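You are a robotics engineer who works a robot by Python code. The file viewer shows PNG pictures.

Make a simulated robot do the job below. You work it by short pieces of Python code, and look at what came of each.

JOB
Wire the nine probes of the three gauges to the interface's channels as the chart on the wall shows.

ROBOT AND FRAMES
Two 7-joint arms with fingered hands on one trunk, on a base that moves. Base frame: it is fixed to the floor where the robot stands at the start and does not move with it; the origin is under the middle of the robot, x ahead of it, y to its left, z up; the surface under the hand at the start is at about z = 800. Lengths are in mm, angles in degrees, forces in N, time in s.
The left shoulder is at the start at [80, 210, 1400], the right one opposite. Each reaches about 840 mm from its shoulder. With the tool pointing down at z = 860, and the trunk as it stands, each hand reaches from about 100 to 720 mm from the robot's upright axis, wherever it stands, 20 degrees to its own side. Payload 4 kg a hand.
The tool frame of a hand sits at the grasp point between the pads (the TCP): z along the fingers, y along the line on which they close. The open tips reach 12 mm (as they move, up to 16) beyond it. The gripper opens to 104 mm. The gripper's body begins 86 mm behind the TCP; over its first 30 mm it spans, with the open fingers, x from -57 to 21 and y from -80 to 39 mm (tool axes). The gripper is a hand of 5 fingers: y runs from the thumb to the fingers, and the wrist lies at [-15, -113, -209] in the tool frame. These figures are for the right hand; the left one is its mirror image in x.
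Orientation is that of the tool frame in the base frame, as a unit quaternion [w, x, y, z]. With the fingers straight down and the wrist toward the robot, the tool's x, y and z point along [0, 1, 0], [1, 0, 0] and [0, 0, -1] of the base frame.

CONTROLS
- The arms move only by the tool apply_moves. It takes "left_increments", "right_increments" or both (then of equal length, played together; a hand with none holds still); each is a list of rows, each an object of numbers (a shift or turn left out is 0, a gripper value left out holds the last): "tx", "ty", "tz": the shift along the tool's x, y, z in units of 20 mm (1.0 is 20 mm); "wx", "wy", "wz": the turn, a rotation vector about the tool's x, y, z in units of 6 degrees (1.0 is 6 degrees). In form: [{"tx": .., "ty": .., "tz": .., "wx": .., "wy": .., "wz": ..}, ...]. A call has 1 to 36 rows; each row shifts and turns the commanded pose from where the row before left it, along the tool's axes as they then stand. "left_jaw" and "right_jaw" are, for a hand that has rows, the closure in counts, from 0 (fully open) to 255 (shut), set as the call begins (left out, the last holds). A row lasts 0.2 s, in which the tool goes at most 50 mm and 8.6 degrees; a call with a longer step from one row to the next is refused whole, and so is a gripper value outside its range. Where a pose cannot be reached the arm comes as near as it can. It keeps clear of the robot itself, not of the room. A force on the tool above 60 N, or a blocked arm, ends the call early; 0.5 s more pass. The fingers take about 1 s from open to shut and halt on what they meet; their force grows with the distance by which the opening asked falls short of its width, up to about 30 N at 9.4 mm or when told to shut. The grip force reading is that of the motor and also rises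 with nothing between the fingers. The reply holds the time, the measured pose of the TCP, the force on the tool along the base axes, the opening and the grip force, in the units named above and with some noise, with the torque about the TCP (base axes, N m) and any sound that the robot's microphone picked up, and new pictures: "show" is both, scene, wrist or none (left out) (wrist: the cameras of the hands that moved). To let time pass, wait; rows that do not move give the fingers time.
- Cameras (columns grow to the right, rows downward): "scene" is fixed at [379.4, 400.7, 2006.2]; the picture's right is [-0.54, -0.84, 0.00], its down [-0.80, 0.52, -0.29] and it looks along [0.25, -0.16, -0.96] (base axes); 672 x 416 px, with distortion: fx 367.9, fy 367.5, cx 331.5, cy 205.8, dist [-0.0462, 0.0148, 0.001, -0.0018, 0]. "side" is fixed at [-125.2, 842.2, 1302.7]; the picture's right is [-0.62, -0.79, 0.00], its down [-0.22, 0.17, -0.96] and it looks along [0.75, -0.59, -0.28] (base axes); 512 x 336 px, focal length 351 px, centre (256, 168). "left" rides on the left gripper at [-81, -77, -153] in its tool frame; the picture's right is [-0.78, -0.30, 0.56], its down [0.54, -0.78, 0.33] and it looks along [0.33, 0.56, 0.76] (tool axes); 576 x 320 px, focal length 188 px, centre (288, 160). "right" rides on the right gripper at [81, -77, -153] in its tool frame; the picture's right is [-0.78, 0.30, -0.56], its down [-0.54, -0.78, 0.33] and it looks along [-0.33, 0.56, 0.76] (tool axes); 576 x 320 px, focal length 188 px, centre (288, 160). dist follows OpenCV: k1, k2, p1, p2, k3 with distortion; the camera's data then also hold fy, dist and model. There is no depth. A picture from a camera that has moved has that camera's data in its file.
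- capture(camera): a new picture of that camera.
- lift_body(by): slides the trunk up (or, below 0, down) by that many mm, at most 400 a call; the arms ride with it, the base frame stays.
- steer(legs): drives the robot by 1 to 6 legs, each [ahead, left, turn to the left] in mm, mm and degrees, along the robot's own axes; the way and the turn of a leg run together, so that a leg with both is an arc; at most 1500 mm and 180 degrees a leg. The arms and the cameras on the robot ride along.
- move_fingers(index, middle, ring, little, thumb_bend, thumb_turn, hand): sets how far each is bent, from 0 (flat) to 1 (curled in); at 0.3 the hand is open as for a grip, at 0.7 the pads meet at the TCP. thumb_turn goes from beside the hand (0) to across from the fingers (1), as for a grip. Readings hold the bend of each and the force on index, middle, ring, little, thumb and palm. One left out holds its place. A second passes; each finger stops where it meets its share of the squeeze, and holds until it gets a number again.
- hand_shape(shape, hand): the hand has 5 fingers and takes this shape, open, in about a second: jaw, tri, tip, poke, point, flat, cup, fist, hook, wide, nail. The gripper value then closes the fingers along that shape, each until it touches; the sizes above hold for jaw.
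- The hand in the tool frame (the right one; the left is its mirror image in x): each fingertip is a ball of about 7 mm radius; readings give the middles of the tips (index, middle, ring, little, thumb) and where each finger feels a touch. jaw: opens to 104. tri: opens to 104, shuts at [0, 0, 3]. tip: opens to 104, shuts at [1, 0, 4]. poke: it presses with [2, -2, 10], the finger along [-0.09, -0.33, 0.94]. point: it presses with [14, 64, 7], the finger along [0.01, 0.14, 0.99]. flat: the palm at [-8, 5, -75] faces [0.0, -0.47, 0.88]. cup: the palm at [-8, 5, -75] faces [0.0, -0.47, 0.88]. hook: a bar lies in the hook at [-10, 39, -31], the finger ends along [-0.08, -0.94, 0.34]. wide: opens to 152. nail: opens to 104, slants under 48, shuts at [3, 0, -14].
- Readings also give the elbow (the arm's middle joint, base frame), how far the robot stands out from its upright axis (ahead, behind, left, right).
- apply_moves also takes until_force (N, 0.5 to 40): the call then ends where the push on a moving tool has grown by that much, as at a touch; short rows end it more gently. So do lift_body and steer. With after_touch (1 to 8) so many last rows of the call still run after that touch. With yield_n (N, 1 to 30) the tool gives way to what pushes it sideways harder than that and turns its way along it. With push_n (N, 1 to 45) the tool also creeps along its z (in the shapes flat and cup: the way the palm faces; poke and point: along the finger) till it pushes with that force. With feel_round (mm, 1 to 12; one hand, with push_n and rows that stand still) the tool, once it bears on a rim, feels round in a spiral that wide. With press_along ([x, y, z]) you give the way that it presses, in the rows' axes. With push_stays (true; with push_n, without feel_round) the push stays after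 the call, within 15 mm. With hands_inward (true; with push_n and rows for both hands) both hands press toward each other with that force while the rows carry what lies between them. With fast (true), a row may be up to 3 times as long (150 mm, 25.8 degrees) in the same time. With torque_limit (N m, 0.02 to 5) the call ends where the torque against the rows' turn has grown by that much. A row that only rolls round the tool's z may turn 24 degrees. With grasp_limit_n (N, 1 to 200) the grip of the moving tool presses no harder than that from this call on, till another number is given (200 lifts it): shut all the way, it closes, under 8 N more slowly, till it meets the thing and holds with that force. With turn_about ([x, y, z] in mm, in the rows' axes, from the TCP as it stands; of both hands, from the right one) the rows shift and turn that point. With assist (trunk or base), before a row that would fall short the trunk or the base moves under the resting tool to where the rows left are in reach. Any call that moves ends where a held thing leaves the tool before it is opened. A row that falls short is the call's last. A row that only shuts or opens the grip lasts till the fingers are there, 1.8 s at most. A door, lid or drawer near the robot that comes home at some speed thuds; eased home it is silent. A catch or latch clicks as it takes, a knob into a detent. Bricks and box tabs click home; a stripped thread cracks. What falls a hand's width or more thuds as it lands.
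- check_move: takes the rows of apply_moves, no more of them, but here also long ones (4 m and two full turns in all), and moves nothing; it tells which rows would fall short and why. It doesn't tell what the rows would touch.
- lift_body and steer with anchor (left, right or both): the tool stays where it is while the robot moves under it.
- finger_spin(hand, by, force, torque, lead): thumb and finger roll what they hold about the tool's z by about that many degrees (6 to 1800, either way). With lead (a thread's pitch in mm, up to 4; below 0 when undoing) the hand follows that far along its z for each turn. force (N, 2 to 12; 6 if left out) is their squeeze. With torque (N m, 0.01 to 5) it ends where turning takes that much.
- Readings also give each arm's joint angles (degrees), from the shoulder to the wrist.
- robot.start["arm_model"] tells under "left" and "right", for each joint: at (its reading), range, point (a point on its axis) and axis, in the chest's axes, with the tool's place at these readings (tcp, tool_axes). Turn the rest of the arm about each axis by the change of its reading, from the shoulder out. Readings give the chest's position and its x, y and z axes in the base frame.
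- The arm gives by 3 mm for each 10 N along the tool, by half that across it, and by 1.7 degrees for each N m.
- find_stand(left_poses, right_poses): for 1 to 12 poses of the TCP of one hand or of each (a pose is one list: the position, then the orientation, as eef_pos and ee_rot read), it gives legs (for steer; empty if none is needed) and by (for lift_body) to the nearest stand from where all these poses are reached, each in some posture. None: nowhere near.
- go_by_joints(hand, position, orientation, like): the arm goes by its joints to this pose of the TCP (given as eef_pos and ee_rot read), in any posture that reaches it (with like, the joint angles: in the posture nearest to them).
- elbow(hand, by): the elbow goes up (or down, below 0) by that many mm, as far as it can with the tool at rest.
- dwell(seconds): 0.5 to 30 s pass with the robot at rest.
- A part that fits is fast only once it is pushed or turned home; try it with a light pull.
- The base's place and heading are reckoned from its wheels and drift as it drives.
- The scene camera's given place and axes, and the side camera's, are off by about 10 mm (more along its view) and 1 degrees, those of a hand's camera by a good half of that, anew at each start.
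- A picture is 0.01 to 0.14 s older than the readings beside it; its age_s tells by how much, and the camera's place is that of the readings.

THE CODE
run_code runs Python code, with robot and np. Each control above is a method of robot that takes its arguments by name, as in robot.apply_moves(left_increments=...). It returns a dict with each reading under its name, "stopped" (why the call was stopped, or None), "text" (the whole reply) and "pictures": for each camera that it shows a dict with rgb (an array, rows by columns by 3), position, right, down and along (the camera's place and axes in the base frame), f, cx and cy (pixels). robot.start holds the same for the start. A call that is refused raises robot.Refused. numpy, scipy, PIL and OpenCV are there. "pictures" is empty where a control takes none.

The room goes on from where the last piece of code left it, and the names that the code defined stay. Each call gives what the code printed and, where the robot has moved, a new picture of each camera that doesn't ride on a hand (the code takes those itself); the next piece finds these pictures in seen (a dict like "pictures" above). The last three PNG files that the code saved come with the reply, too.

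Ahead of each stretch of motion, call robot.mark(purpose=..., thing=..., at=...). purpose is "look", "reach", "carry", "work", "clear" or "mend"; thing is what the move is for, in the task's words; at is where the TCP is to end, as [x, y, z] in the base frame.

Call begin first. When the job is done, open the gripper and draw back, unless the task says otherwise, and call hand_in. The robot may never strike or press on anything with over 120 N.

Request:
begin()

```text
The code runs in /workdir/runs/start0.
time: 0.0
left_eef_pos: [319.5, 420.3, 1267.2]
left_ee_rot: [0.0, 0.707, 0.708, -0.002]
left_force: [-0.4, -0.5, 0.0]
left_wrist_torque: [-0.02, -0.02, 0.01]
left_width: 103.7
left_grasp_force: 0.0
left_shape: jaw
left_bend: [0.3, 0.3, 0.3, 0.3, 0.3, 0.97]
left_finger forces: [0.0, 0.0, 0.1, 0.1, 0.0, 0.0]
left_fingertips: [[-5.2, 58.4, 3.1], [10.7, 59.1, 4.3], [27.7, 60.0, -0.8], [43.3, 56.9, -18.8], [0.1, -59.0, 1.9]]
left_joint angles: [96.4, 57.3, -39.7, 119.9, 75.0, -109.1, -0.3]
left_elbow: [40.8, 450.2, 1224.7]
right_eef_pos: [527.4, 61.4, 1269.3]
right_ee_rot: [-0.001, 0.707, 0.707, 0.0]
right_force: [-0.6, -0.4, -0.5]
right_wrist_torque: [-0.01, -0.03, -0.03]
right_width: 103.4
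right_grasp_force: 0.1
right_shape: jaw
right_bend: [0.3, 0.3, 0.3, 0.3, 0.3, 0.97]
right_finger forces: [0.0, 0.1, 0.1, 0.0, 0.0, 0.0]
right_fingertips: [[6.1, 58.6, 3.2], [-10.6, 58.8, 3.4], [-28.2, 58.9, 0.0], [-43.2, 57.0, -19.1], [0.3, -58.0, 2.5]]
right_joint angles: [3.9, 95.8, -80.4, 82.6, 58.3, -92.0, 75.7]
right_elbow: [373.7, -249.7, 1428.3]
trunk travel left (down, up): [-775.0, 65.0]
robot x, y, heading: [4.0, 2.6, -0.2]
stands out: [603.0, 270.0, 521.0, 308.0]
chest position: [3.7, 1.6, 1399.8]
chest axes: [[1.0, 0.0, -0.0022], [0.0, 1.0, -0.0014], [0.0022, 0.0014, 1.0]]
at 0 s; pictures: scene, side
```

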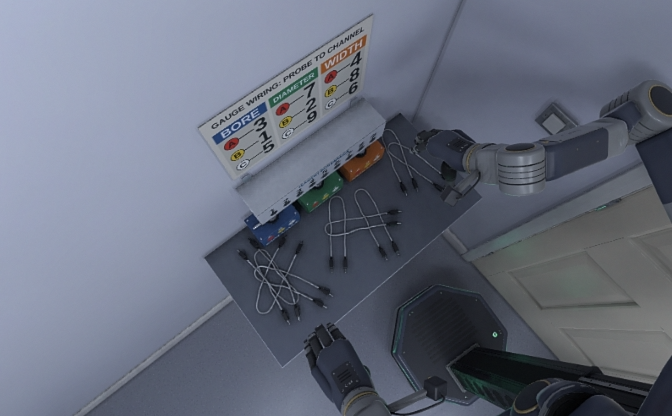

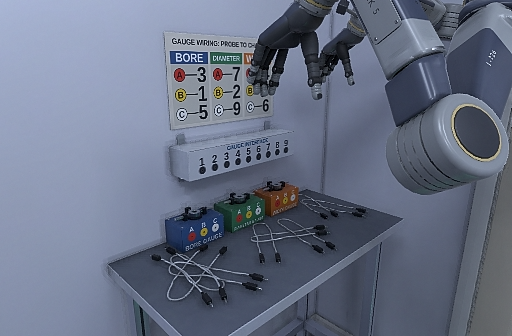

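```python
import cv2, json
from PIL import Image
print(robot.start.keys())
for k,v in robot.start['pictures'].items():
    print(k, {a:b for a,b in v.items() if a!='rgb'})
print(robot.start['arm_model'])
def save(name, rgb, s=1, box=None):
    im = Image.fromarray(rgb)
    if box: im = im.crop(box)
    if s!=1: im = im.resize((int(im.width*s), int(im.height*s)), Image.LANCZOS)
    im.save(name)
P={}
for c in ['left','right']:
    r=robot.capture(camera=c)
    P[c]=r['pictures'][c]
    print(c,{a:b for a,b in P[c].items() if a!='rgb'})
    save(c+'.png',P[c]['rgb'],2.5)
save('scene.png',robot.start['pictures']['scene']['rgb'],4,(180,0,500,380))
```

```text
dict_keys(['stopped', 'text', 'time', 'left_eef_pos', 'left_ee_rot', 'left_force', 'left_wrist_torque', 'left_width', 'left_grasp_force', 'left_shape', 'left_bend', 'left_finger forces', 'left_fingertips', 'left_joint angles', 'left_elbow', 'right_eef_pos', 'right_ee_rot', 'right_force', 'right_wrist_torque', 'right_width', 'right_grasp_force', 'right_shape', 'right_bend', 'right_finger forces', 'right_fingertips', 'right_joint angles', 'right_elbow', 'trunk travel left (down, up)', 'robot x, y, heading', 'stands out', 'chest position', 'chest axes', 'pictures', 'arm_model'])
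scene {'position': array([ 379.4,  400.7, 2006.2]), 'right': array([-0.5443, -0.8389,  0.    ]), 'down': array([-0.8021,  0.5205, -0.2927]), 'along': array([ 0.2455, -0.1593, -0.9562]), 'f': 367.9, 'cx': 331.5, 'cy': 205.8, 'fy': 367.5, 'dist': array([-0.0462,  0.0148,  0.001 , -0.0018,  0.    ]), 'model': 'radial', 'age_s': 0.065}
right {'position': array([ 449.6,  143.3, 1420.8]), 'right': array([ 0.2961, -0.7767,  0.5558]), 'down': array([-0.7788, -0.5333, -0.3303]), 'along': array([ 0.5529, -0.3351, -0.7629]), 'f': 187.7, 'cx': 288.0, 'cy': 160.0, 'age_s': 0.031}
left {'position': array([ 242.2,  339.5, 1418.1]), 'right': array([-0.2962, -0.7774, -0.5549]), 'down': array([-0.7773,  0.5338, -0.3329]), 'along': array([ 0.555 ,  0.3327, -0.7624]), 'f': 187.7, 'cx': 288.0, 'cy': 160.0, 'age_s': 0.023}
side {'position': array([-125.2,  842.2, 1302.7]), 'right': array([-0.6195, -0.785 ,  0.    ]), 'down': array([-0.2199,  0.1735, -0.96  ]), 'along': array([ 0.7536, -0.5947, -0.2801]), 'f': 351.0, 'cx': 256.0, 'cy': 168.0, 'age_s': 0.04}
{'left': {'at': [96.41, 57.26, -39.72, 119.87, 74.99, -109.09, -0.26], 'range': [[-107.0, 107.0], [-66.0, 124.0], [-147.0, 147.0], [2.0, 147.0], [-164.0, 164.0], [-115.0, 115.0], [-172.0, 172.0]], 'point': [[76.8, 208.0, 70.5], [77.0, 208.1, 0.5], [68.6, 283.4, -48.0], [37.4, 449.4, -174.4], [86.5, 430.4, -91.6], [199.8, 431.0, 78.0], [242.0, 431.1, 22.2]], 'axis': [[-0.0022, -0.0014, 1.0], [0.9937, 0.1117, 0.0023], [0.0927, -0.8366, 0.5398], [0.8042, -0.2568, -0.5361], [-0.5553, -0.003, -0.8316], [0.0035, -1.0, 0.0012], [-0.6042, -0.0011, 0.7968]], 'slides': [False, False, False, False, False, False, False], 'tcp': [313.8, 416.3, -130.9], 'tool_axes': [[0.0001, 1.0, 0.0015], [1.0, -0.0001, 0.003], [0.003, 0.0015, -1.0]]}, 'right': {'at': [3.87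, 95.84, -80.38, 82.56, 58.29, -92.04, 75.65], 'range': [[-107.0, 107.0], [-66.0, 124.0], [-147.0, 147.0], [2.0, 147.0], [-164.0, 164.0], [-115.0, 115.0], [-172.0, 172.0]], 'point': [[76.8, -212.0, 70.0], [77.0, -211.9, 0.0], [166.3, -217.9, 9.3], [373.7, -251.8, 27.8], [371.1, -155.0, 43.4], [407.3, 42.4, 80.1], [449.5, 42.5, 24.3]], 'axis': [[0.0022, 0.0014, -1.0], [-0.0674, -0.9977, -0.0015], [0.9923, -0.0672, 0.1038], [-0.1135, -0.1614, 0.9803], [0.1772, 0.9676, 0.1798], [0.772, -0.2499, 0.5844], [0.6037, 0.0008, -0.7972]], 'slides': [False, False, False, False, False, False, False], 'tcp': [521.3, 57.7, -128.8], 'tool_axes': [[0.0013, 1.0, 0.002], [1.0, -0.0013, 0.0023], [0.0023, 0.002, -1.0]]}}
left {'position': array([ 242.2,  339.5, 1418.1]), 'right': array([-0.2962, -0.7774, -0.5549]), 'down': array([-0.7773,  0.5338, -0.3329]), 'along': array([ 0.555 ,  0.3327, -0.7624]), 'f': 187.7, 'cx': 288.0, 'cy': 160.0, 'age_s': 0.023}
right {'position': array([ 449.6,  143.3, 1420.8]), 'right': array([ 0.2961, -0.7767,  0.5558]), 'down': array([-0.7788, -0.5333, -0.3303]), 'along': array([ 0.5529, -0.3351, -0.7629]), 'f': 187.7, 'cx': 288.0, 'cy': 160.0, 'age_s': 0.031}
at 0 s; pictures: left.png, right.png, scene.png
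```

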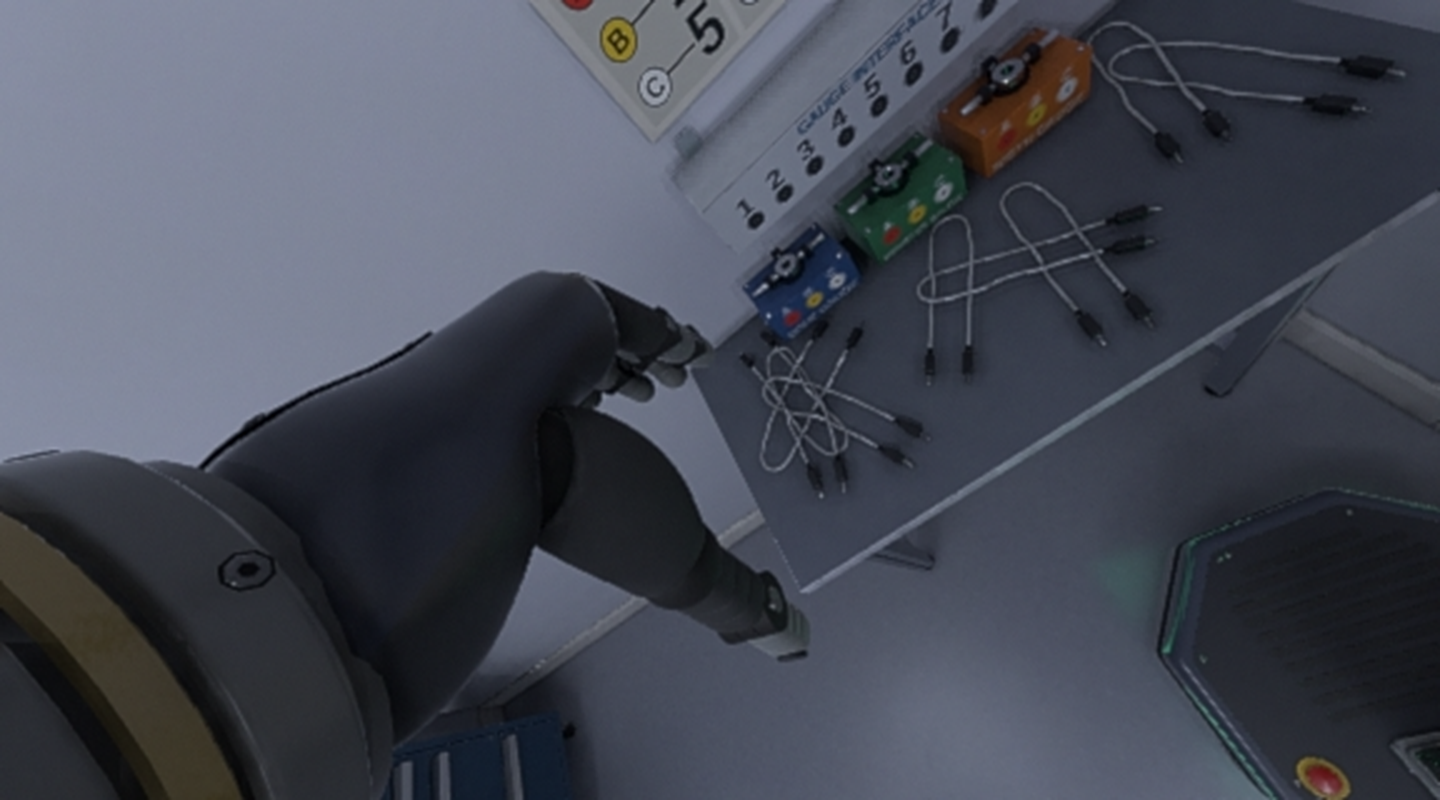

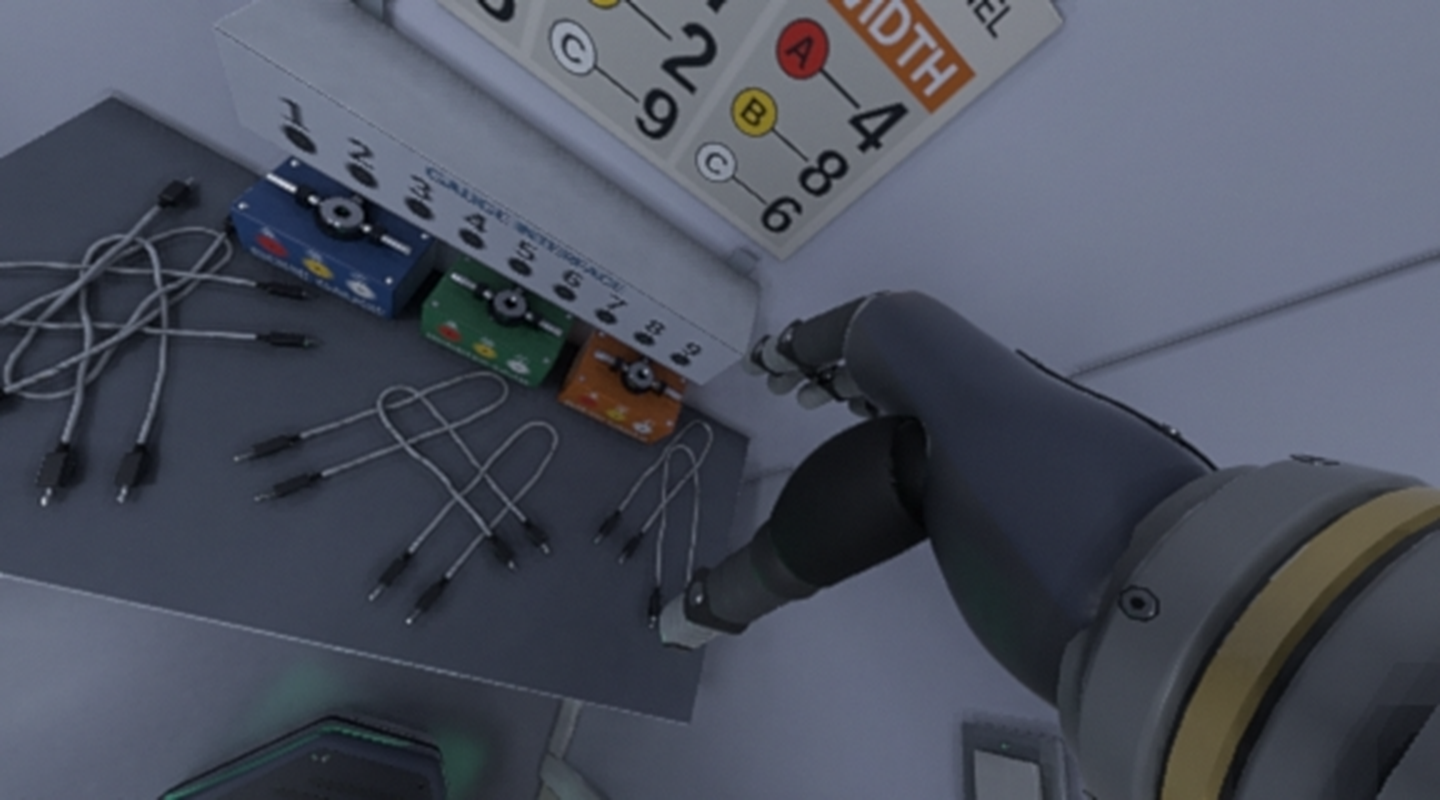

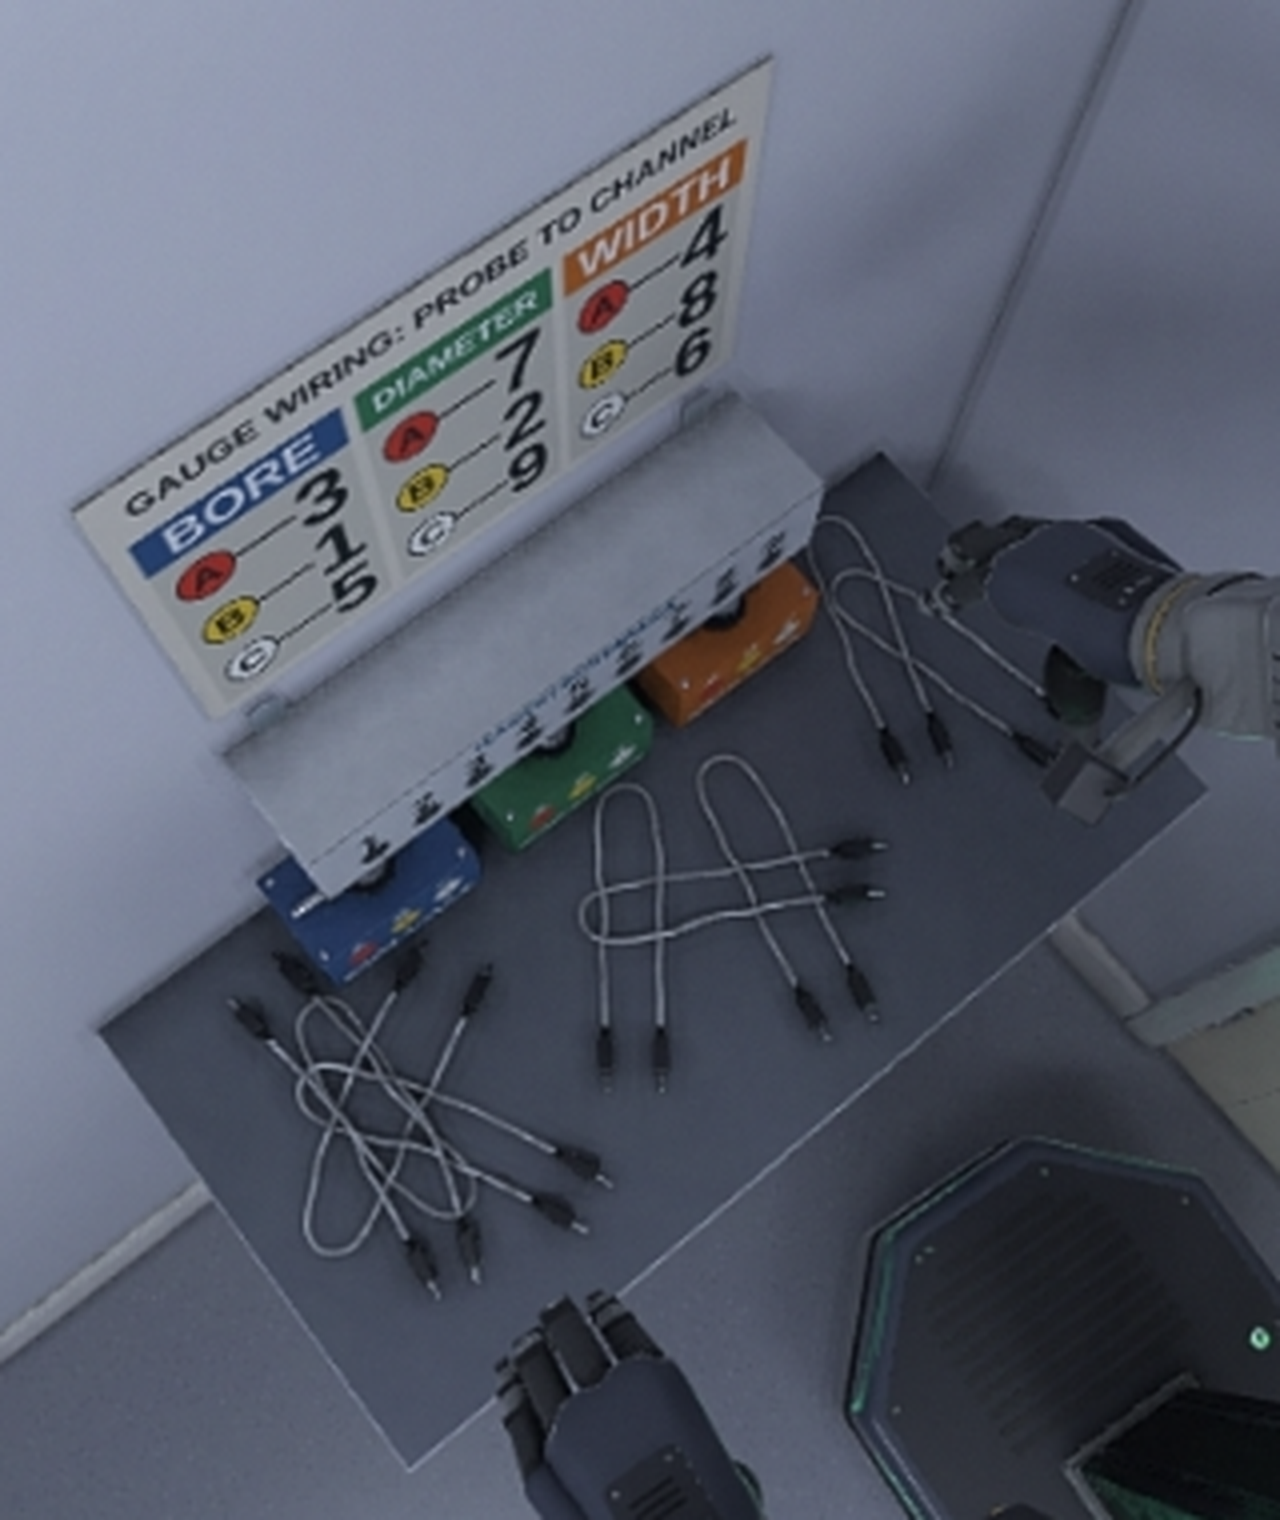

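```python
from scipy.spatial.transform import Rotation as Rot
import time
def grab(c,n=6):
    ims=[];ps=[]
    for i in range(n):
        p=robot.capture(camera=c)['pictures'][c]
        ims.append(p['rgb'].astype(float)); ps.append(p)
    q=dict(p); q['rgb']=np.clip(np.mean(ims,0),0,255); 
    for k in ['position','right','down','along']:
        q[k]=np.mean([a[k] for a in ps],0)
    q['name']=c
    return q
def save(name, rgb, s=1, box=None, gain=1.0, grid=0):
    a=np.clip(np.asarray(rgb,float)*gain,0,255)
    x0=y0=0
    if box:
        x0,y0,x1,y1=box; a=a[y0:y1,x0:x1]
    a=cv2.resize(a,None,fx=s,fy=s,interpolation=cv2.INTER_CUBIC)
    a=np.clip(a,0,255).astype(np.uint8).copy()
    if grid:
        for x in range(-(-x0//grid)*grid,x0+int(a.shape[1]/s),grid):
            X=int((x-x0+.5)*s); cv2.line(a,(X,0),(X,8),(255,255,0),1); cv2.putText(a,str(x),(X+2,20),0,.4,(255,255,0),1)
        for y in range(-(-y0//grid)*grid,y0+int(a.shape[0]/s),grid):
            Y=int((y-y0+.5)*s); cv2.line(a,(0,Y),(8,Y),(255,255,0),1); cv2.putText(a,str(y),(10,Y+4),0,.4,(255,255,0),1)
    Image.fromarray(a).save(name)
t=time.time()
S0={c:grab(c,8) for c in ['scene','side','left','right']}
print(time.time()-t)
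save('a.png',S0['side']['rgb'],5,(100,110,410,336),1.3,20)
save('b.png',S0['left']['rgb'],5,(260,0,576,240),1.6,20)
save('c.png',S0['right']['rgb'],5,(0,0,320,300),1.6,20)
```

```text
16.004749298095703
at 0 s; pictures: a.png, b.png, c.png
```

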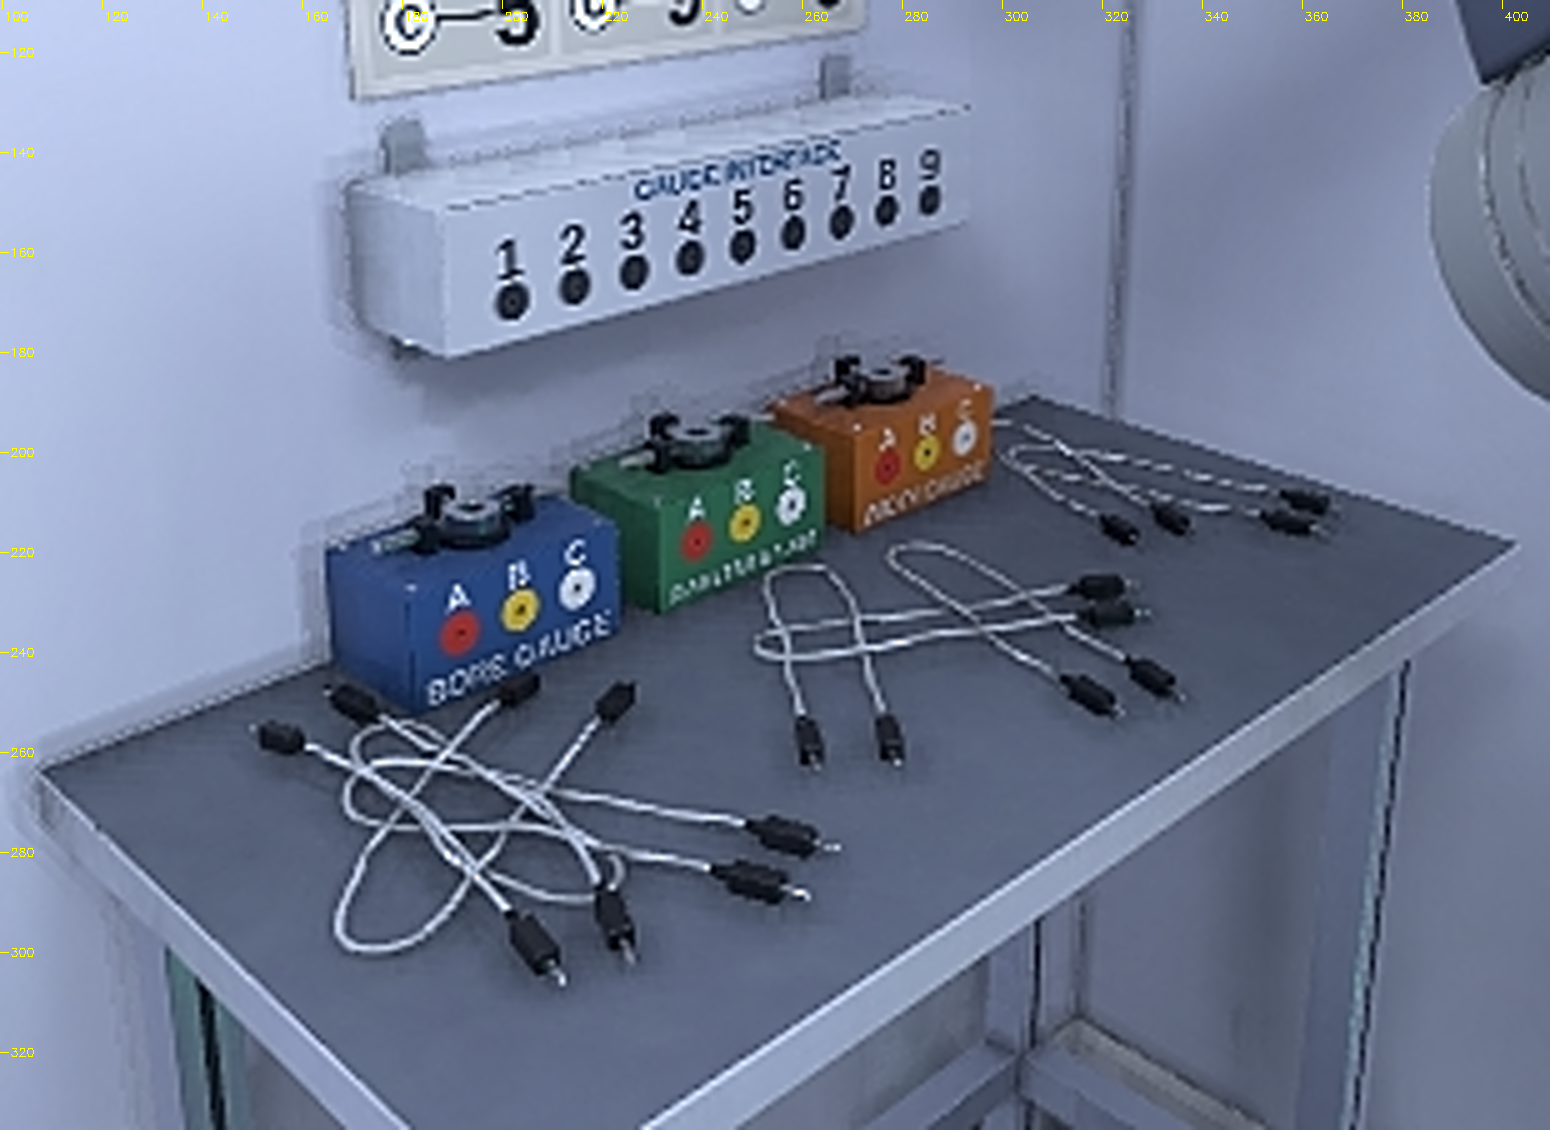

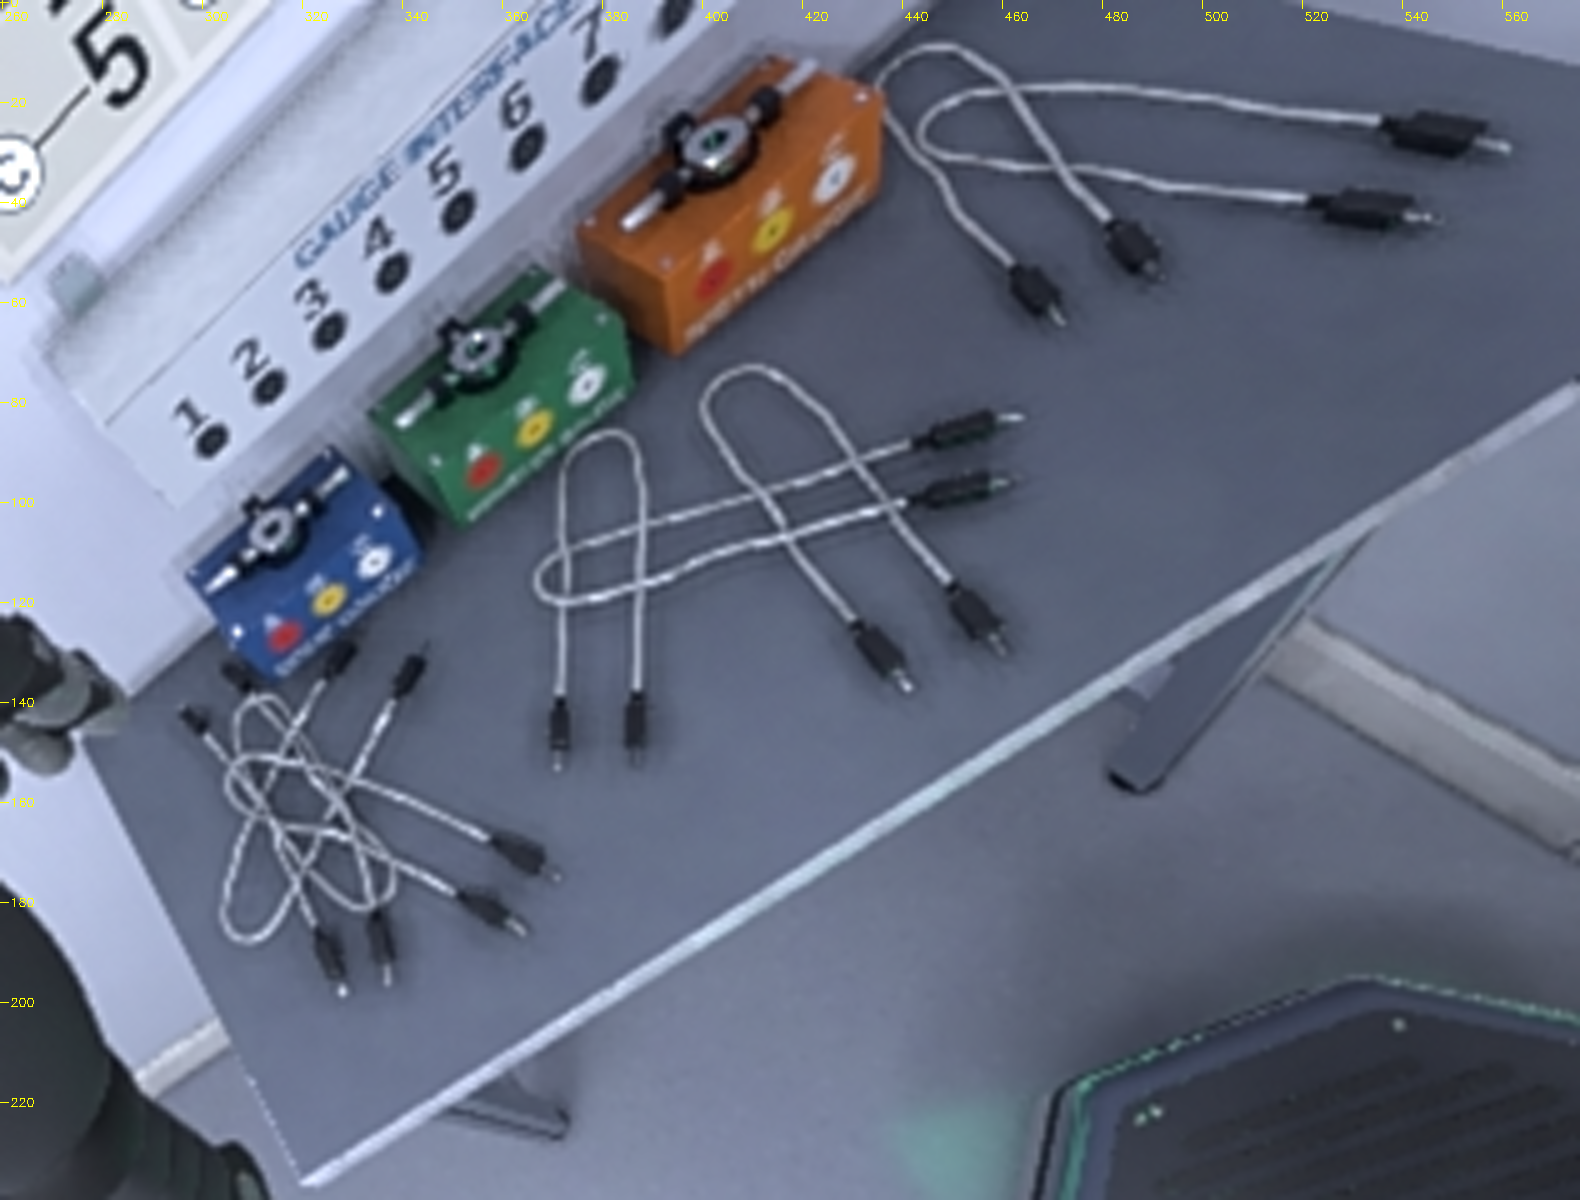

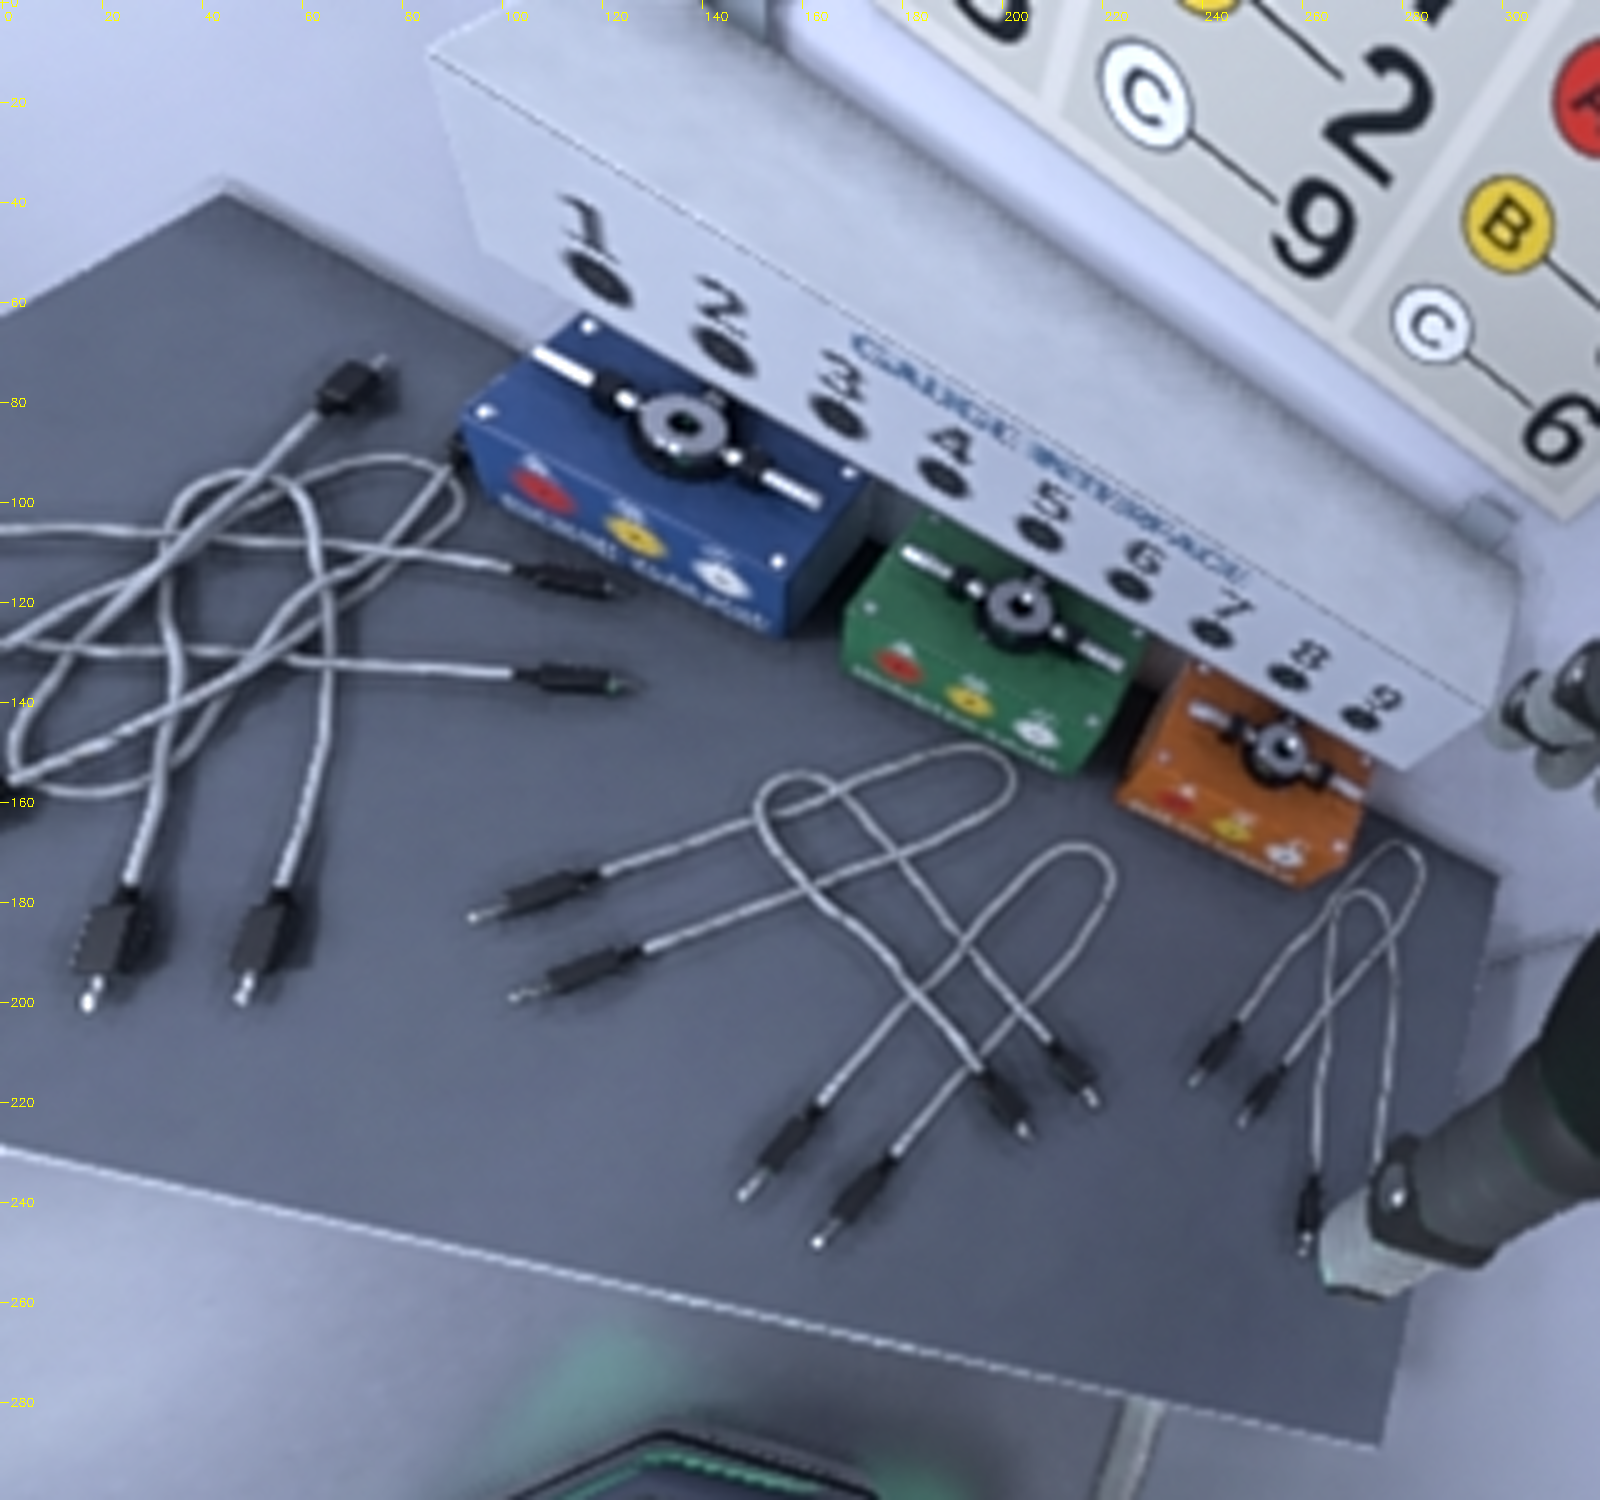

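```python
save('a.png',S0['scene']['rgb'],9,(195,205,345,375),1.7,10)
save('b.png',S0['scene']['rgb'],9,(310,100,490,285),1.7,10)
```

```text
at 0 s; pictures: a.png, b.png
```

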